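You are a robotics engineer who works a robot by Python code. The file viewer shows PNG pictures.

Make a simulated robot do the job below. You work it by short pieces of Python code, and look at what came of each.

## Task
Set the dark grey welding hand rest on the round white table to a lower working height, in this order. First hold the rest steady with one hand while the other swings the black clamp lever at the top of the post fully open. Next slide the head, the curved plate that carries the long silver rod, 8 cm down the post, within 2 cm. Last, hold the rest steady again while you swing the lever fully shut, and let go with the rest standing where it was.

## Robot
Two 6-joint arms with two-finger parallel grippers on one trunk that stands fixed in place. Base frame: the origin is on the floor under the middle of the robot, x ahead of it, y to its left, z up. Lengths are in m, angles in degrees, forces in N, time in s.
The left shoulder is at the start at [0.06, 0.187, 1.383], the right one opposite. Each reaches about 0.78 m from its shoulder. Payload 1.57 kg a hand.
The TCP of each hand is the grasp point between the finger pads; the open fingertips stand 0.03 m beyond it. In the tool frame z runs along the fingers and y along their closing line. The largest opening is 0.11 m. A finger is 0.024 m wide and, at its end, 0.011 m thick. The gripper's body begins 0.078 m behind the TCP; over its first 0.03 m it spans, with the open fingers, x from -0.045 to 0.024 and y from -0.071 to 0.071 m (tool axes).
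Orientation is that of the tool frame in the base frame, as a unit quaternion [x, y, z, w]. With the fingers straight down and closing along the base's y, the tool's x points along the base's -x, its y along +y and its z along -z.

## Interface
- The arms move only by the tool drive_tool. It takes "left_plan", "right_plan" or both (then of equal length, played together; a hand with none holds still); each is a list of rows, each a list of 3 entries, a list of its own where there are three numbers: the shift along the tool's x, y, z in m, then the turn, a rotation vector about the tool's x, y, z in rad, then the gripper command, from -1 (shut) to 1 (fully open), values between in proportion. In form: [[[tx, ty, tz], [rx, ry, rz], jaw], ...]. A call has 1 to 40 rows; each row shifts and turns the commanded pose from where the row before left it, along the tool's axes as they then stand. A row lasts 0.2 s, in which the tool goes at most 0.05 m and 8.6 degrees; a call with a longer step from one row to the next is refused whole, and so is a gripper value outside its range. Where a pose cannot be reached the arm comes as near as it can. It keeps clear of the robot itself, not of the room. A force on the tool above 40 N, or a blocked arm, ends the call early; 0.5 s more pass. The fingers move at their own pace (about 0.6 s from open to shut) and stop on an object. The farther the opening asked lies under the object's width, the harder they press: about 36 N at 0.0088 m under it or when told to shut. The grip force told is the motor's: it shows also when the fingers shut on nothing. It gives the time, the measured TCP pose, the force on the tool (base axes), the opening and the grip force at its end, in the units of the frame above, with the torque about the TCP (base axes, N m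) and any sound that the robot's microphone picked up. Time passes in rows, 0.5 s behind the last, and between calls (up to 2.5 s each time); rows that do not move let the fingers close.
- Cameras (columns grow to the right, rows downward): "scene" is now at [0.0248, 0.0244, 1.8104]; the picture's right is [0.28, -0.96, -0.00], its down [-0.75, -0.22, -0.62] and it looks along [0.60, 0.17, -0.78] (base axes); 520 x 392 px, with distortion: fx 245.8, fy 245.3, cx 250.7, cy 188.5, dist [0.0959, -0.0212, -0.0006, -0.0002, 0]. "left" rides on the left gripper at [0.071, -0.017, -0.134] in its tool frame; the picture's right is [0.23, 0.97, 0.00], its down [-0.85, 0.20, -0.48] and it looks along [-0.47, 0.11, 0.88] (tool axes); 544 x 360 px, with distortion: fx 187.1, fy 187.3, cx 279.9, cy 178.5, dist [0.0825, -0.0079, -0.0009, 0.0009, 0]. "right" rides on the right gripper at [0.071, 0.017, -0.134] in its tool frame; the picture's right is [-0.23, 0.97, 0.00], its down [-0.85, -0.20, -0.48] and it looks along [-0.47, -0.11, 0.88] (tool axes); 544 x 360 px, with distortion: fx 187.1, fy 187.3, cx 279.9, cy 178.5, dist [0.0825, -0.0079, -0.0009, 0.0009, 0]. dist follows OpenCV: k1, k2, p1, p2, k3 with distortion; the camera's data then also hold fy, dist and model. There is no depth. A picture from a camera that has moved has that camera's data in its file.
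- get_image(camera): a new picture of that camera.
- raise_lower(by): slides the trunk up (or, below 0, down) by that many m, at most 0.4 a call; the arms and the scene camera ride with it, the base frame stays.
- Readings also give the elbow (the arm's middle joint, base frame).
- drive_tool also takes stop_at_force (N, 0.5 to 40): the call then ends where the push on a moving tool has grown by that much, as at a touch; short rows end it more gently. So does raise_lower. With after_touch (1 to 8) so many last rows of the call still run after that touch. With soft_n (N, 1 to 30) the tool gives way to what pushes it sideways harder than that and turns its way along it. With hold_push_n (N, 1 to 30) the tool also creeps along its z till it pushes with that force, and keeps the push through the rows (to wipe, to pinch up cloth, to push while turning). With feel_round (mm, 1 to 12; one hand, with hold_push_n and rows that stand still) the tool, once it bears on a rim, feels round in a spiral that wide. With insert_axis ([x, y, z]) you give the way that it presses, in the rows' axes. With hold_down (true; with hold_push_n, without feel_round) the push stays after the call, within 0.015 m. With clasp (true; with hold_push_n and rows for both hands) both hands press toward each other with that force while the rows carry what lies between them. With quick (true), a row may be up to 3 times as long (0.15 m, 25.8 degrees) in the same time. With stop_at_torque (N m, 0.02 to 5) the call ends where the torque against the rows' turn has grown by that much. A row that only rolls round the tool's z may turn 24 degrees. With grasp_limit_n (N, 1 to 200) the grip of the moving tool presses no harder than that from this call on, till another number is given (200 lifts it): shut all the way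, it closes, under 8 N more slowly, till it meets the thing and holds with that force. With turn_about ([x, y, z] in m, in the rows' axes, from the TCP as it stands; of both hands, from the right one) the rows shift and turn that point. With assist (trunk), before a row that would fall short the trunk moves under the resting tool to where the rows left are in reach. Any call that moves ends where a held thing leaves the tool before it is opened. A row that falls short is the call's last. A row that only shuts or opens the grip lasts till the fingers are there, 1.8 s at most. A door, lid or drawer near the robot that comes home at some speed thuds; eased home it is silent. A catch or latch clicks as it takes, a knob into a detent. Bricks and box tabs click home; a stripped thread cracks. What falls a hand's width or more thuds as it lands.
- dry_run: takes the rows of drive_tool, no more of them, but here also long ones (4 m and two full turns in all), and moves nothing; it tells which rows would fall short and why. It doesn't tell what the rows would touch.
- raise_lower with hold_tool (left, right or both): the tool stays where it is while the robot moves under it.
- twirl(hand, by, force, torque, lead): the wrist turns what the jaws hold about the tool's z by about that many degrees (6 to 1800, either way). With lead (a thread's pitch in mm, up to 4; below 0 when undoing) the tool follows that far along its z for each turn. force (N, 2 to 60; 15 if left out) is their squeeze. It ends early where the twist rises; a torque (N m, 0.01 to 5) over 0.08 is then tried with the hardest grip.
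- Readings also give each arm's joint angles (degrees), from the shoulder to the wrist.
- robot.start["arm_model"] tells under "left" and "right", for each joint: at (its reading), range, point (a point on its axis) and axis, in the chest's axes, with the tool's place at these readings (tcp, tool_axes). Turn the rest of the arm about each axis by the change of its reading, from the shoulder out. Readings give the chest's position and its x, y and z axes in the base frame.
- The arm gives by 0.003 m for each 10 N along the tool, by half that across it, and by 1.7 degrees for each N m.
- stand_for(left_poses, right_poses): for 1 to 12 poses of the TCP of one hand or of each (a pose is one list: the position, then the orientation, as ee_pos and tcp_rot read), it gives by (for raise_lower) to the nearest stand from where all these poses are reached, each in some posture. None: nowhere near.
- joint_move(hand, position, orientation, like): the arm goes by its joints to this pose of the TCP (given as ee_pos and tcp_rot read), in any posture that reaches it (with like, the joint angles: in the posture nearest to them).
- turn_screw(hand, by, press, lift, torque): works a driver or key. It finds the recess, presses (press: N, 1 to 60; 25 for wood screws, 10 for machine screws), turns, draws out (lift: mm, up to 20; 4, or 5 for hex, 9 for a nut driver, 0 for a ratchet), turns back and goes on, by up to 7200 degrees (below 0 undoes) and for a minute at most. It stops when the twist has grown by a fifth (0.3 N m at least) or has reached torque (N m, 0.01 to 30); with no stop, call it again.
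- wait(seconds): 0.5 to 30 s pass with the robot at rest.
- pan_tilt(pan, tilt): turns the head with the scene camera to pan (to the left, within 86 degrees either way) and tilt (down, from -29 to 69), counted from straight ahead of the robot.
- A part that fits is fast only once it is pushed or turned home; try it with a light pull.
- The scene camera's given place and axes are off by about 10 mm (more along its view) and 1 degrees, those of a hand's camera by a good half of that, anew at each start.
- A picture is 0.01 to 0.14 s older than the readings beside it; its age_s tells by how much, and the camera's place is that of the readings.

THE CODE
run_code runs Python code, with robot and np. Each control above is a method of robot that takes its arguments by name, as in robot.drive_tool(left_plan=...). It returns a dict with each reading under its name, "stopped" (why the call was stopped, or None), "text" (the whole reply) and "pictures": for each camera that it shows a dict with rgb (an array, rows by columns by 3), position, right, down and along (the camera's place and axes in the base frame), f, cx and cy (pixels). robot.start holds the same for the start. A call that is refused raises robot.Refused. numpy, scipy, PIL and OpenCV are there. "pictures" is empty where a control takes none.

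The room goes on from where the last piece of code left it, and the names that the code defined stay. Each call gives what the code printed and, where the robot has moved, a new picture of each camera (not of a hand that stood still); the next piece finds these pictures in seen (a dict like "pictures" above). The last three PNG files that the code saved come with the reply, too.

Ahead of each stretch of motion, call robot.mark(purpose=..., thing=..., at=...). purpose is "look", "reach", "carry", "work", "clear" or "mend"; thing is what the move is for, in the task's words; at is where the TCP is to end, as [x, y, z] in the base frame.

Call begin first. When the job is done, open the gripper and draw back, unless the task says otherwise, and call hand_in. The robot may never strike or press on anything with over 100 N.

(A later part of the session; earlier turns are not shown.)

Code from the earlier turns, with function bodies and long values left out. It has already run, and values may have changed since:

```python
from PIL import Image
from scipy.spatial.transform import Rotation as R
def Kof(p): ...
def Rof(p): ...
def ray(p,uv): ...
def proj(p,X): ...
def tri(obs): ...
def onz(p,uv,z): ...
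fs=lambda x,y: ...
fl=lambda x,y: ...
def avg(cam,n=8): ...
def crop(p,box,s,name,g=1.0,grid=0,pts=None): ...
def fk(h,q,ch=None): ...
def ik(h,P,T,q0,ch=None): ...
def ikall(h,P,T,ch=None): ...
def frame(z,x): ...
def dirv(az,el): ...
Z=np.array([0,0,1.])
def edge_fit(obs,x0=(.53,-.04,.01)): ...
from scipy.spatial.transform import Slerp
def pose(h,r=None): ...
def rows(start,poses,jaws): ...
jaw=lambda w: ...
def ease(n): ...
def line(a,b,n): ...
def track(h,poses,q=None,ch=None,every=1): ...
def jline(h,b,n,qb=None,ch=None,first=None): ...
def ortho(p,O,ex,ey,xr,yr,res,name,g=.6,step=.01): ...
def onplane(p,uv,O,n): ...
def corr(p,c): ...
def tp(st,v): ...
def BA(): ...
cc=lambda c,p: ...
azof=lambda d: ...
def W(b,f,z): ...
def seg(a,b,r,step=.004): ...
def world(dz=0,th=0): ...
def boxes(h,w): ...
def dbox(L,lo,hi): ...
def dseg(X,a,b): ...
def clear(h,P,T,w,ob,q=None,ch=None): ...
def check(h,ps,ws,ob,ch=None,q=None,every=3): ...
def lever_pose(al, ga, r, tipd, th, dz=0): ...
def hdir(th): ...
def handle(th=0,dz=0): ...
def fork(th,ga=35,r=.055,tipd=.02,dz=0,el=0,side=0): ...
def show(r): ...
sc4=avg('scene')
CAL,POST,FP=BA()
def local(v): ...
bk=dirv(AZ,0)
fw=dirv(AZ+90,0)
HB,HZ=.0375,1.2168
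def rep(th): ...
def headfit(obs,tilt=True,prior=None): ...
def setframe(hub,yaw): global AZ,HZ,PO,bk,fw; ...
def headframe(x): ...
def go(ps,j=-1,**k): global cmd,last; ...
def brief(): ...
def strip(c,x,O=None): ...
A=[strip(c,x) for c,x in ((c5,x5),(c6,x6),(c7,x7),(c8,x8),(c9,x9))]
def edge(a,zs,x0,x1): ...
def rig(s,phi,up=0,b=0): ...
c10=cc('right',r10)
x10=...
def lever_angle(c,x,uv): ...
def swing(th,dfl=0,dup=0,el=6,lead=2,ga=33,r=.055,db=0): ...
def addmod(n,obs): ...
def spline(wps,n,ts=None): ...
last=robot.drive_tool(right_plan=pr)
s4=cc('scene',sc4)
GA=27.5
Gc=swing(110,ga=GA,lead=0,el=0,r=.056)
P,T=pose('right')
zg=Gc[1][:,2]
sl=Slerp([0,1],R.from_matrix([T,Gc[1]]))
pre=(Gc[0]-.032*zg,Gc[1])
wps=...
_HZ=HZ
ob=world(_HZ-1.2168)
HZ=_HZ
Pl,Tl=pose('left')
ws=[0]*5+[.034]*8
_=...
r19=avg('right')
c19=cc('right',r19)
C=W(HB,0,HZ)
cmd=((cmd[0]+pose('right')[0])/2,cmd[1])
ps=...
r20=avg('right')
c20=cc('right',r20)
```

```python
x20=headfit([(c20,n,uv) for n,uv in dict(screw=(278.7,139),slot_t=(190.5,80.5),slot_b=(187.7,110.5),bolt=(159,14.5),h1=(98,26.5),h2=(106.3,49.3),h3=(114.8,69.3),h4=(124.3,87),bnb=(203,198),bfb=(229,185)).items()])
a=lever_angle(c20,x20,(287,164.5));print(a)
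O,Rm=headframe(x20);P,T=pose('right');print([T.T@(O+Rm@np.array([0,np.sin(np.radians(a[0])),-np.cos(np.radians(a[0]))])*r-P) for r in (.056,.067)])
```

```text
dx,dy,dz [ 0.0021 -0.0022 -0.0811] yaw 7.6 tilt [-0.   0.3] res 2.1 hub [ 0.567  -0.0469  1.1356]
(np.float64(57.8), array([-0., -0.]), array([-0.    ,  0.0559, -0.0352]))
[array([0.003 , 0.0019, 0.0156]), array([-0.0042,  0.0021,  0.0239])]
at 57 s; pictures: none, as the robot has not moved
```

```python
setframe([.5674,-.0455],7.5)
def shut(t,extra=0):
    return swing(t,np.interp(t,[0,28,55],[-.018,-.009,0])-extra,np.interp(t,[0,55],[-.001,.001]),ga=GA,lead=np.interp(t,[0,55],[-1,0]),el=np.interp(t,[0,55],[-10,0]),r=.056)
robot.mark(purpose='work',thing='black clamp lever',at=shut(0)[0].tolist())
go([shut(t) for t in np.linspace(52,16,10)],grasp_limit_n=200);brief();rep(16)
if not last['stopped'] and np.linalg.norm(last['right_ft_force'])<22 and last['right_opening']>.011:
    go([shut(t) for t in np.linspace(12,0,4)]);brief();rep(0)
r21=avg('right');c21=cc('right',r21);crop(r21,(60,0,340,220),4.5,'a.png',0.6,10)
```

```text
None | dC [  2.4  13.  -79.8] F [ 1.6 19.3  1.7] M [-0.21 -0.25 -0.48] w 0.0138 | L [0.5343, -0.0288, 1.0221] [  2.8 -16.8  -0.7] [ 0.15 -0.14 -0.11] []
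contact angle 8.2 r 0.054 b 0.0015 F tan/rad/ax [19.   3.7  1.6] torque 0.76
None | dC [  1.4  -2.  -82.4] F [ 1.7 26.4  4.5] M [-0.01 -0.38 -0.55] w 0.0137 | L [0.5333, -0.0326, 1.0243] [  3.7 -21.3   2.9] [ 0.3  -0.39 -0.04] []
contact angle -7.4 r 0.0566 b 0.0005 F tan/rad/ax [26.4 -4.5  1.7] torque 1.28
at 61 s; pictures: scene, right, left, a.png
```

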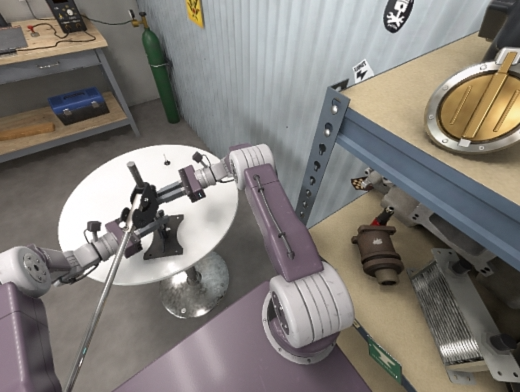

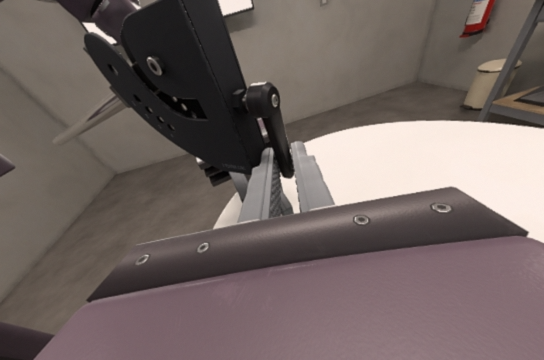

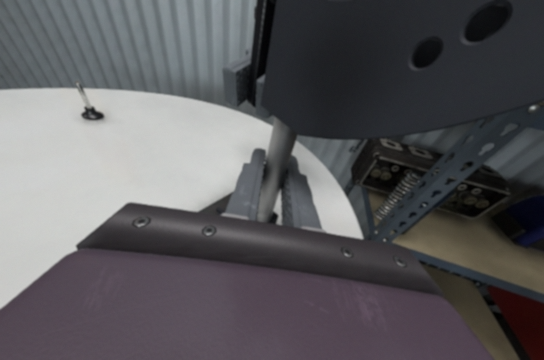

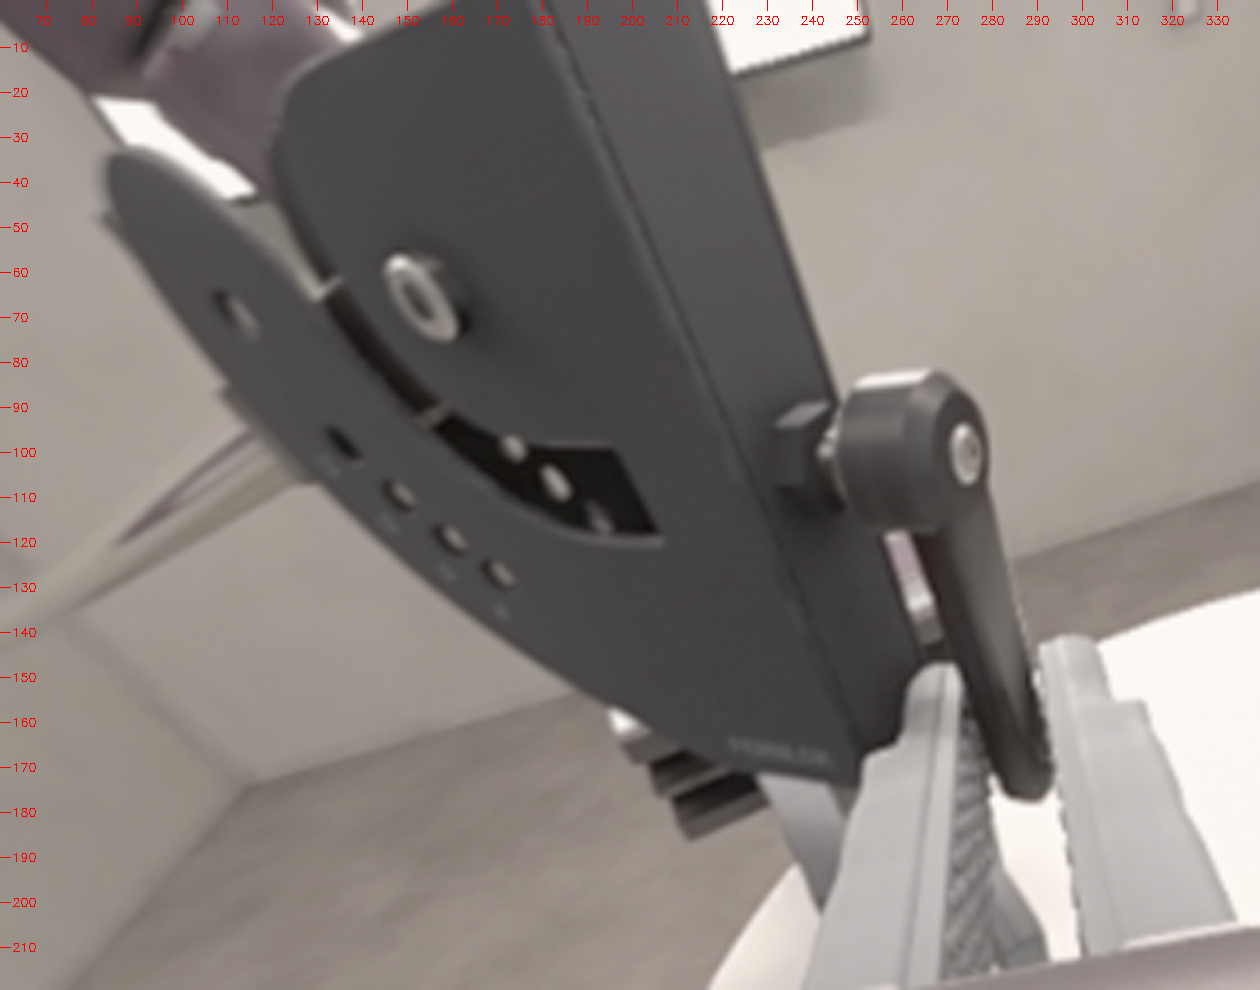

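```python
x21=headfit([(c21,n,uv) for n,uv in dict(screw=(274,100.5),slot_t=(196.3,98.7),slot_b=(207,120),bolt=(153,65.5),h0=(111.7,69.3),h1=(135.7,98),h2=(148,109.5),h3=(159.3,119),h4=(170.3,127),rodend=(54,141.5)).items()])
a=lever_angle(c21,x21,(287.3,174.5));print(a)
O,Rm=headframe(x21);P,T=pose('right');print([T.T@(O+Rm@np.array([0,np.sin(np.radians(a[0])),-np.cos(np.radians(a[0]))])*r-P) for r in (.045,.056,.067)])
Image.fromarray(np.hstack([(255*(a/255.)**.5).astype(np.uint8) for a in (A[0],strip(c10,x10),strip(c21,x21))])).save('t.png')
```

```text
dx,dy,dz [-0.0023 -0.0132 -0.0814] yaw 4.7 tilt [ 1.8 -0.4] res 1.0 hub [ 0.5615 -0.0594  1.1348]
(np.float64(0.9), array([0.3, 0.2]), array([ 0.    ,  0.0006, -0.0654]))
[array([ 0.0096, -0.0002,  0.0103]), array([-0.0011, -0.0002,  0.0127]), array([-0.0119, -0.0001,  0.0151])]
at 61 s; pictures: t.png
```

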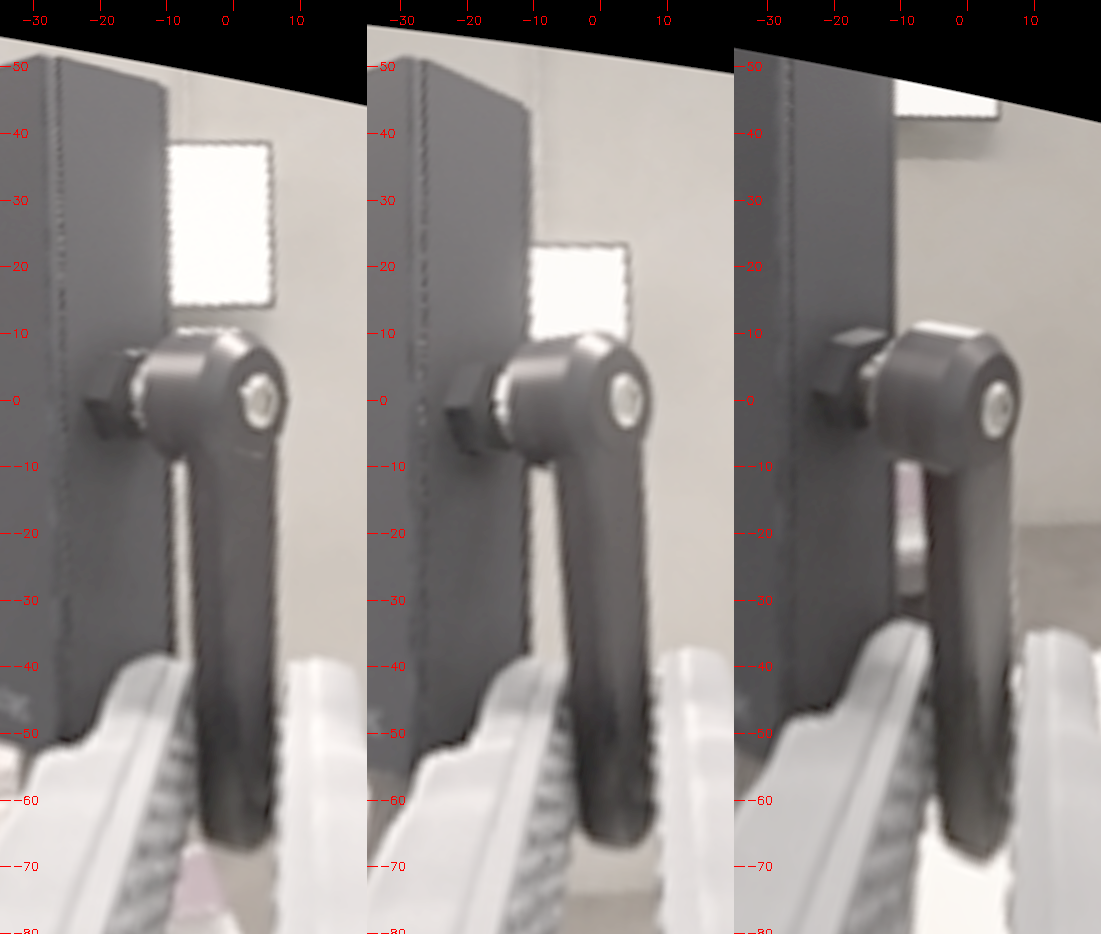

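```python
Pc,Tc=cmd;Cc=Pc+Tc[:,2]*.013
def adj(s,phi,up=0):
    T=R.from_rotvec(bk*np.radians(phi)).as_matrix()@Tc;return Cc+s*fw+up*Z-T[:,2]*.013,T
robot.mark(purpose='work',thing='black clamp lever',at=adj(-.004,-2)[0].tolist())
go([adj(-.004,-2)]);brief();rep(0)
r22=avg('right')
if not last['stopped']:
    go(line(cmd,adj(.015,-2.5,.001),5));brief();rep(0)
r23=avg('right');c23=cc('right',r23);crop(r23,(60,0,340,220),4.5,'a.png',0.6,10)
```

```text
None | dC [  3.   -9.2 -81.9] F [ 0.2 22.5  0.6] M [-0.09 -0.41 -0.45] w 0.014 | L [0.5313, -0.0319, 1.0223] [  2.2 -23.   -0.2] [ 0.11 -0.29 -0.06] []
contact angle -14.6 r 0.0575 b 0.0021 F tan/rad/ax [22.5 -0.6  0.2] torque 1.06
None | dC [  2.6   0.2 -83.8] F [-1.3 -4.5 -0.2] M [-0.01 -0.35  0.06] w 0.0141 | L [0.5385, -0.0255, 1.0218] [ 3.1 -0.1 -4. ] [-0.08 -0.04  0.22] []
contact angle -5.1 r 0.0578 b 0.0017 F tan/rad/ax [-4.5  0.2 -1.3] torque -0.24
at 63 s; pictures: scene, right, left, a.png
```

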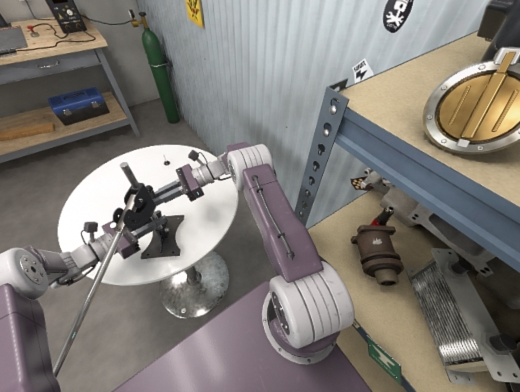

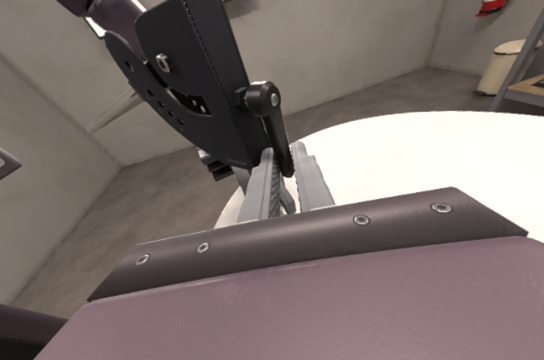

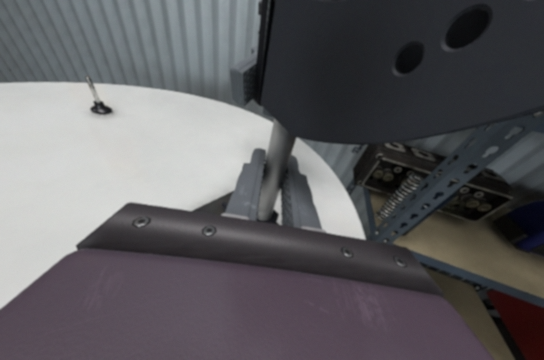

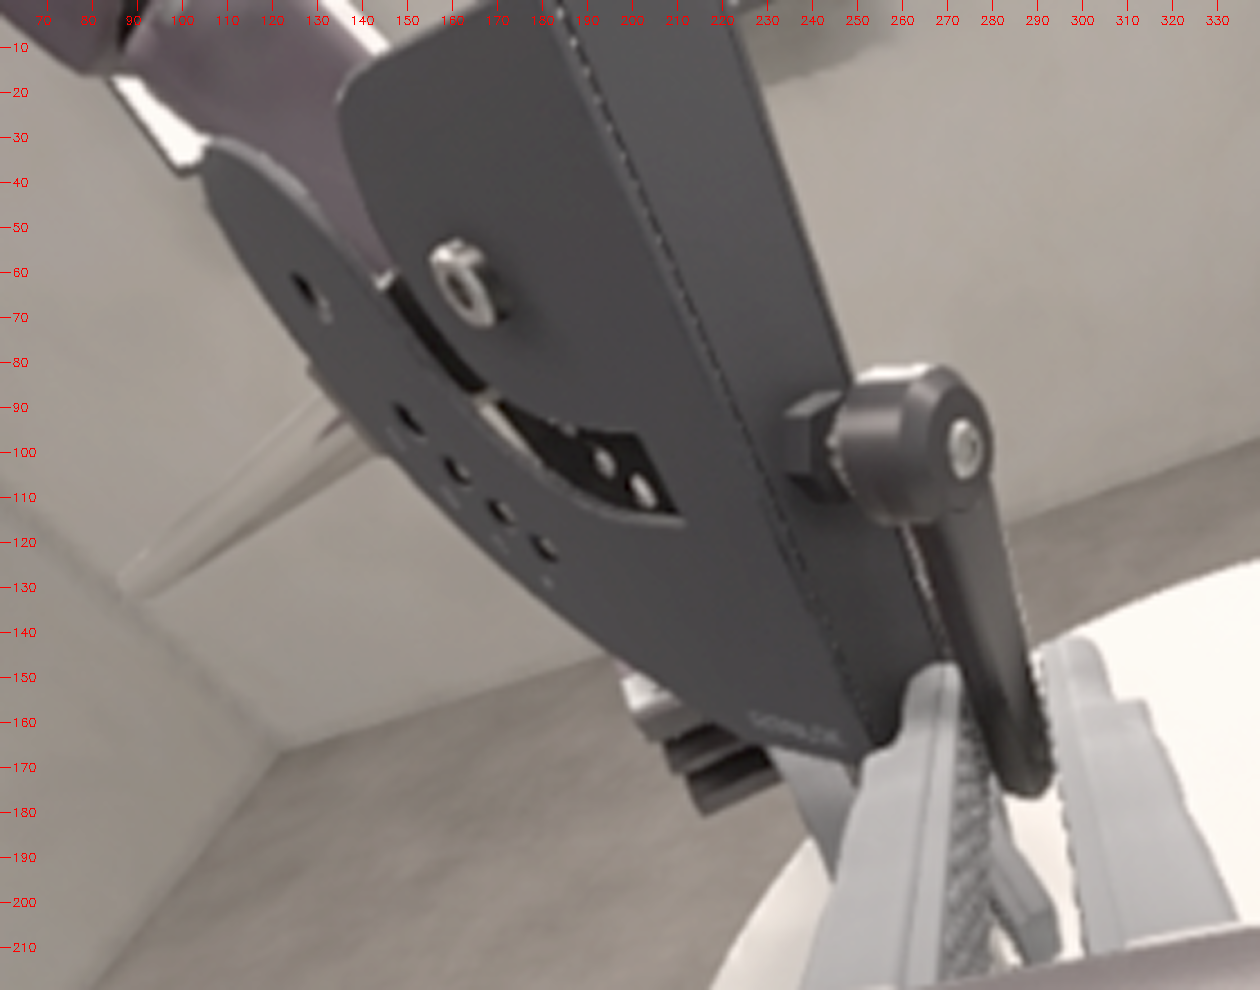

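```python
x23=headfit([(c23,n,uv) for n,uv in dict(screw=(274,99.3),slot_t=(201.5,95.5),slot_b=(211.7,116),bolt=(162,62.7),h0=(128.8,65.3),h1=(150.5,92.7),h2=(161,103.7),h3=(171,113),h4=(180.5,121.3),rodend=(88,131)).items()])
a=lever_angle(c23,x23,(287.3,174));print(a)
Image.fromarray(np.hstack([(255*(a/255.)**.5).astype(np.uint8) for a in (A[0],strip(c21,x21),strip(c23,x23))])).save('t.png')
```

```text
dx,dy,dz [ 0.0049 -0.0051 -0.0824] yaw 0.1 tilt [-0.6  0.6] res 1.1 hub [ 0.5666 -0.0536  1.1344]
(np.float64(-1.0), array([0.5, 0.4]), array([ 0.    , -0.0017, -0.065 ]))
at 63 s; pictures: t.png
```

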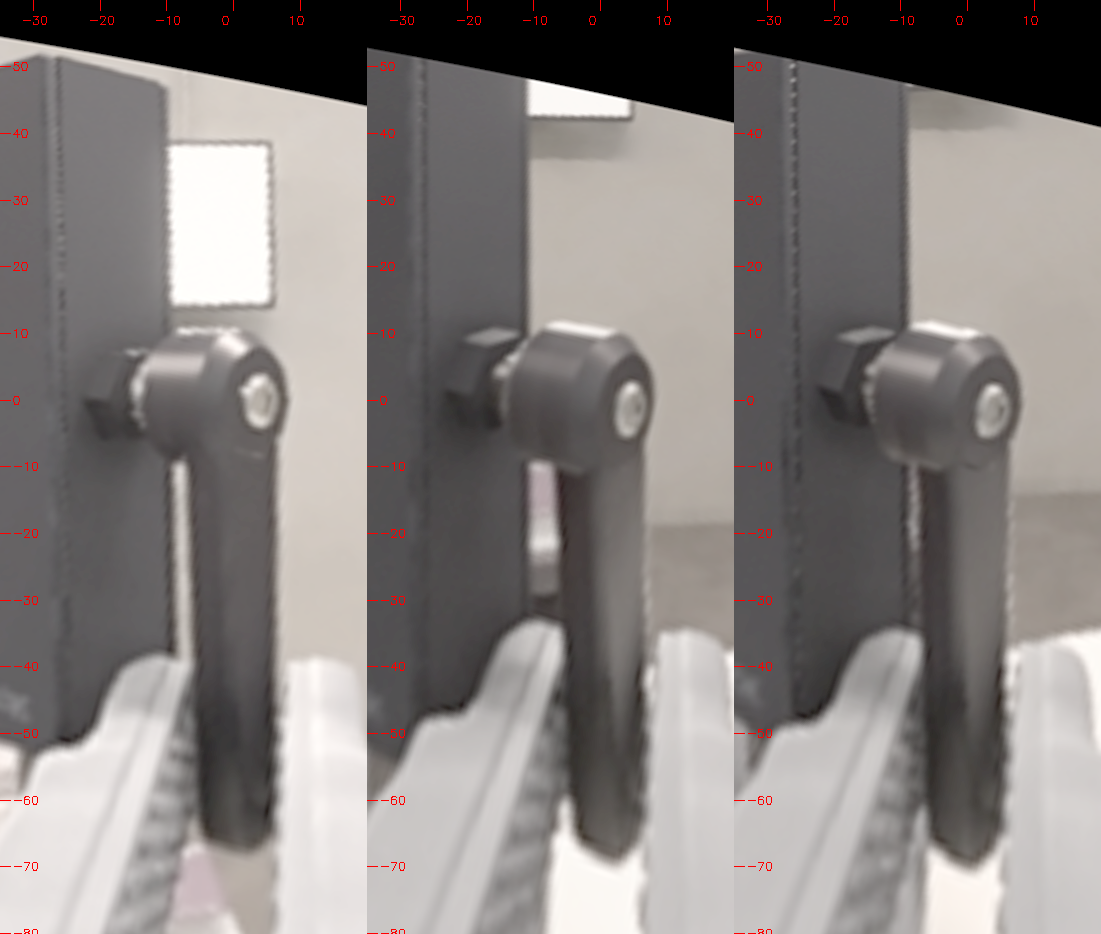

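```python
O,Rm=headframe(x23);setframe(O,x23[3]);HZ=1.2168;ob=world(-.082);HZ=O[2];ob['handle']=handle(0)
P,T=pose('right')
e1=(P-.034*T[:,2]+.003*T[:,1],T)
def fr(az,el): return frame(dirv(az,el),Z)
ER=(np.array([.58,-.2,1.16]),fr(30,-40))
psR=[(P+.001*T[:,1],T),(P+.0015*T[:,1],T),(P+.002*T[:,1]-.003*T[:,2],T)]
psR+=spline([psR[-1],e1,(np.array([.568,-.135,1.12]),fr(62,-27)),ER],15,ts=[0,.25,.58,1])
wR=[.02]*6+list(np.linspace(.022,.11,12))
Pl,Tl=pose('left');EL=(Pl-.12*Tl[:,2],Tl)
psL=[(Pl,Tl)]*9+line((Pl,Tl),EL,9)
jL=[-1]*6+[jaw(.04),jaw(.06),jaw(.07)]+list(np.linspace(jaw(.075),1,9))
_=check('right',psR[4:],wR[4:],ob,every=2);_=check('left',psL[9:],.11,ob,every=4)
pr=rows((P,T),psR,[min(1,jaw(w)) for w in wR]);pl=rows((Pl,Tl),psL,jL)
print(max(np.degrees(np.linalg.norm(r[1])) for r in pr),robot.dry_run(left_plan=pl,right_plan=pr)['text'])
```

```text
0 [ 0.5627 -0.0826  1.0832] [15 76  0 60 76 86 45] 0.0 elb [ 0.336 -0.265  1.292] wr [ 0.528 -0.317  1.135]
2 [ 0.5614 -0.0981  1.0876] [17 76  0 59 75 87 46] 0.0 elb [ 0.334 -0.274  1.293] wr [ 0.527 -0.333  1.14 ]
4 [ 0.5628 -0.114   1.098 ] [18 66  0 73 76 78 43] 0.0 elb [ 0.321 -0.277  1.342] wr [ 0.501 -0.337  1.173]
6 [ 0.567  -0.1305  1.1161] [19 54  0 87 79 66 43] 0.0 elb [ 0.299 -0.27   1.396] wr [ 0.472 -0.329  1.22 ]
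8 [ 0.5711 -0.1514  1.1318] [18 45  0 97 83 55 46] 0.0 elb [ 0.275 -0.261  1.435] wr [ 0.446 -0.318  1.256]
10 [ 0.5752 -0.1735  1.1455] [ 18  38   0 103  87  45  51] 0.0 elb [ 0.254 -0.251  1.461] wr [ 0.428 -0.307  1.286]
12 [ 0.5787 -0.1928  1.1562] [ 17  33   0 106  87  37  57] 0.0 elb [ 0.239 -0.243  1.477] wr [ 0.42  -0.297  1.309]
13 [ 0.58 -0.2   1.16] [ 16  32   0 106  86  34  60] 0.0 elb [ 0.234 -0.24   1.481] wr [ 0.419 -0.293  1.316]
{'post': (0.0125, 'tip-', 0), 'socket': (0.0761, 'tip-', 0), 'rod': (0.1244, 'tip-', 0), 'head': (0.0077, 'tip-', 0), 'hub': (0.0312, 'tip-', 6), 'rack': (0.0129, 'upper', 5), 'handle': (0.0022, 'tip-', 0)}
0 [ 0.5367 -0.0171  1.0235] [ 4 78  0 76 92 76 27] 0.0 elb [0.347 0.206 1.283] wr [0.486 0.216 1.072]
4 [0.5243 0.0399 1.0354] [12 75  0 80 85 79 26] 0.0 elb [0.34  0.244 1.297] wr [0.474 0.273 1.084]
8 [0.5135 0.0894 1.0457] [19 74  0 80 79 83 27] 0.0 elb [0.329 0.277 1.305] wr [0.463 0.322 1.094]
{'post': (0.0456, 'tip-', 1), 'socket': (0.0459, 'tip-', 0), 'rod': (0.049, 'cam', 0), 'head': (0.041, 'body', 0), 'hub': (0.1009, 'tip-', 1), 'rack': (0.3598, 'tip+', 0), 'handle': (0.0453, 'tip-', 0)}
6.542496117535173 every row is in reach
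at 63 s; pictures: scene
```

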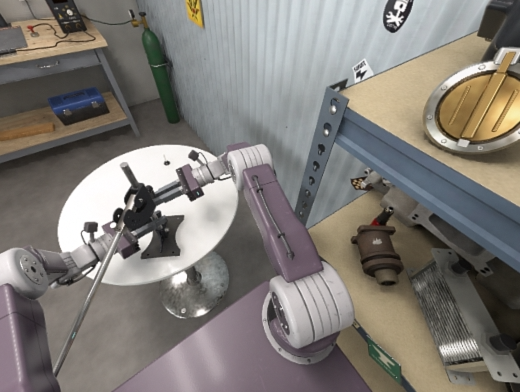

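```python
robot.mark(purpose='clear',thing='welding hand rest',at=ER[0].tolist())
last=robot.drive_tool(left_plan=pl,right_plan=pr);show(last)
r24=avg('right');l24=avg('left');sc24=avg('scene')
crop(sc4,(70,130,200,280),5,'t.png',.7,10);a=np.array(Image.open('t.png'));crop(sc24,(70,130,200,280),5,'t.png',.7,10)
Image.fromarray(np.hstack([a,np.array(Image.open('t.png'))])).save('t.png')
s24=cc('scene',sc24)
print(proj(s24,[FP['bolt']-.082*Z,FP['tip']-.082*Z,FP['cA'],FP['cB'],FP['cC']]))
```

```text
stopped None clock 66.6
left ee_pos=[0.5098, 0.0933, 1.0471] tcp_rot=[0.604, -0.486, 0.491, 0.398] ft_force=[0.5, 1.0, -0.1] moment=[-0.01, 0.0, -0.02] opening=0.1096 grip_force=0.1 joint angles=[19.1, 72.5, 0.0, 81.8, 78.8, 82.6, 25.8]
right ee_pos=[0.5801, -0.1979, 1.1619] tcp_rot=[0.878, 0.231, 0.405, -0.111] ft_force=[0.5, -0.2, 0.4] moment=[-0.03, -0.01, 0.01] opening=0.1098 grip_force=0.1 joint angles=[16.2, 31.4, 0.0, 106.0, 84.7, 33.7, 62.8]
[0.0028, 0.0, 1.2567] ["left joints allow a turn about the tool's z of: [190.0, -140.0]", "right joints allow a turn about the tool's z of: [110.0, -230.0]", 'stops so far: 1']
[[139.4783 200.8019]
 [154.5354 202.4358]
 [177.9981 255.8772]
 [138.973  260.1129]
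 [182.8661 215.6086]]
at 67 s; pictures: scene, right, left, t.png
```

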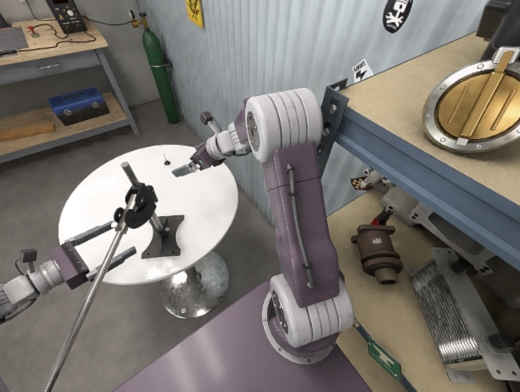

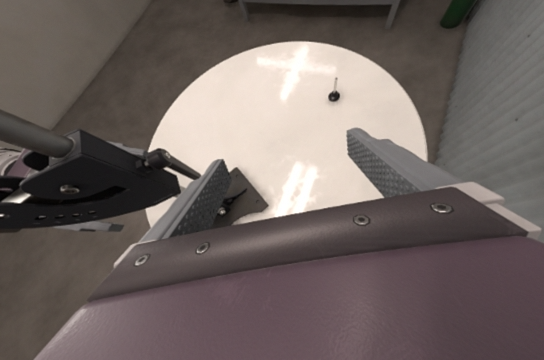

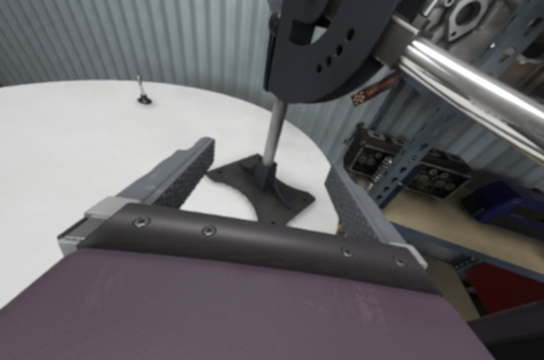

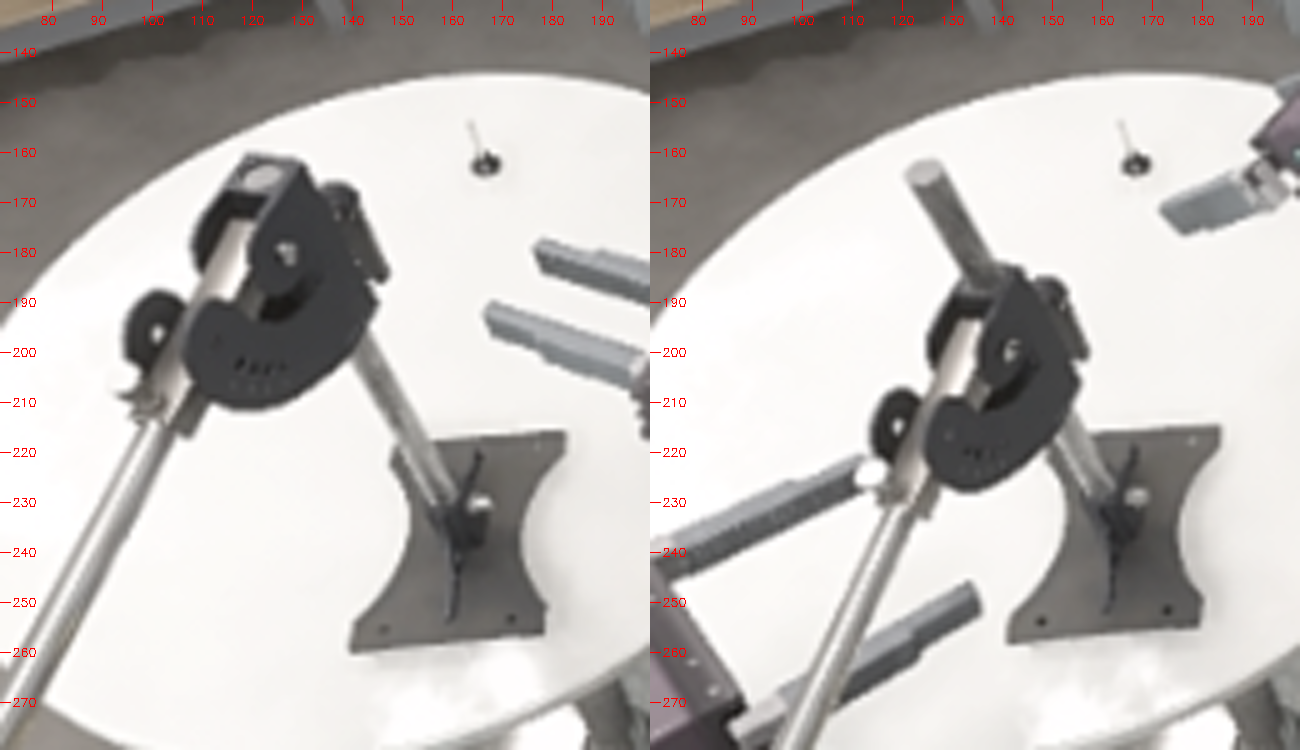

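```python
c24=cc('right',r24)
b=tri([(c24,(69,189)),(s24,(142,199.5))]);print('bolt',b,'drop',FP['bolt'][2]-b[0][2])
for n,u0,u1 in (('cA',(178.3,256.3),(180,254.8)),('cB',(139.3,260),(140.8,258.2)),('cC',(182.8,215.6),(183.8,214.5))): print(n,onz(s24,u1,.919)-onz(s4,u0,.919))
crop(r24,(0,90,280,250),4.5,'a.png',.6,10)
```

```text
bolt (array([ 0.5065, -0.0229,  1.1638]), [[1.4, 1.8], [-0.6, -0.4]]) drop 0.0832185769100473
cA [ 0.0021 -0.0065  0.    ]
cB [ 0.0037 -0.0057  0.    ]
cC [ 0.0028 -0.0049  0.    ]
at 67 s; pictures: a.png
```

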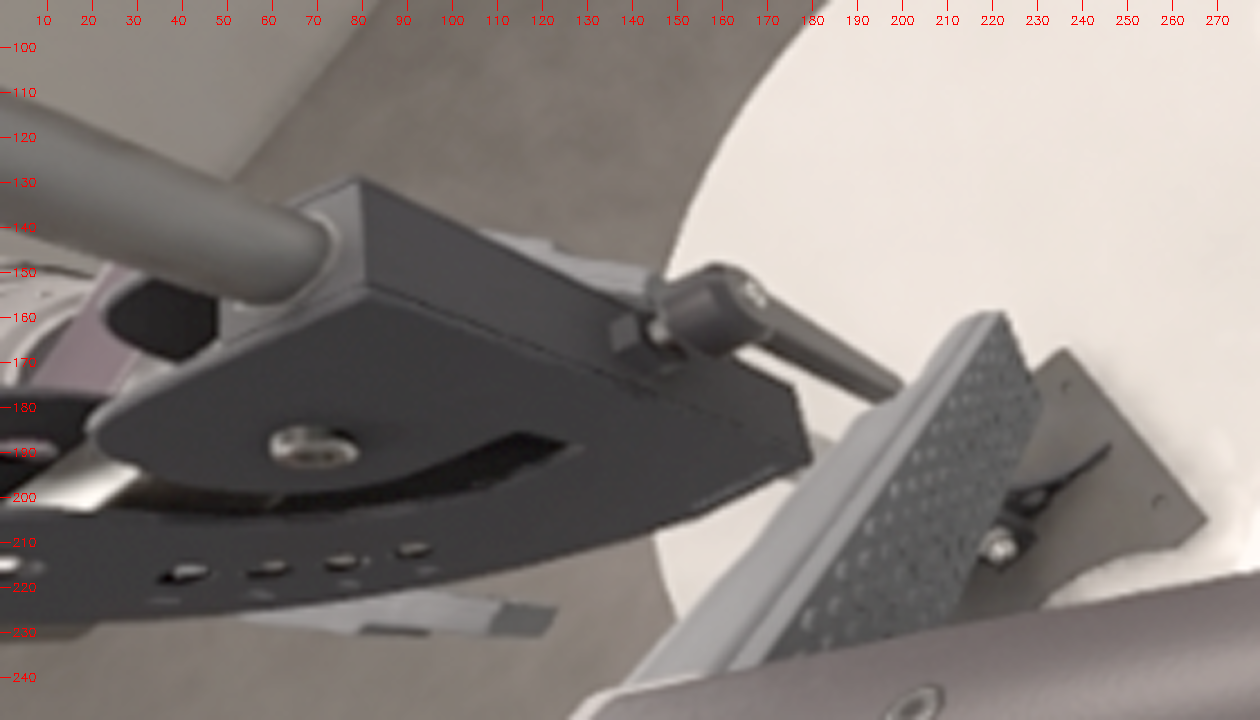

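Request:
hand_in()

```text
Handed in.
```

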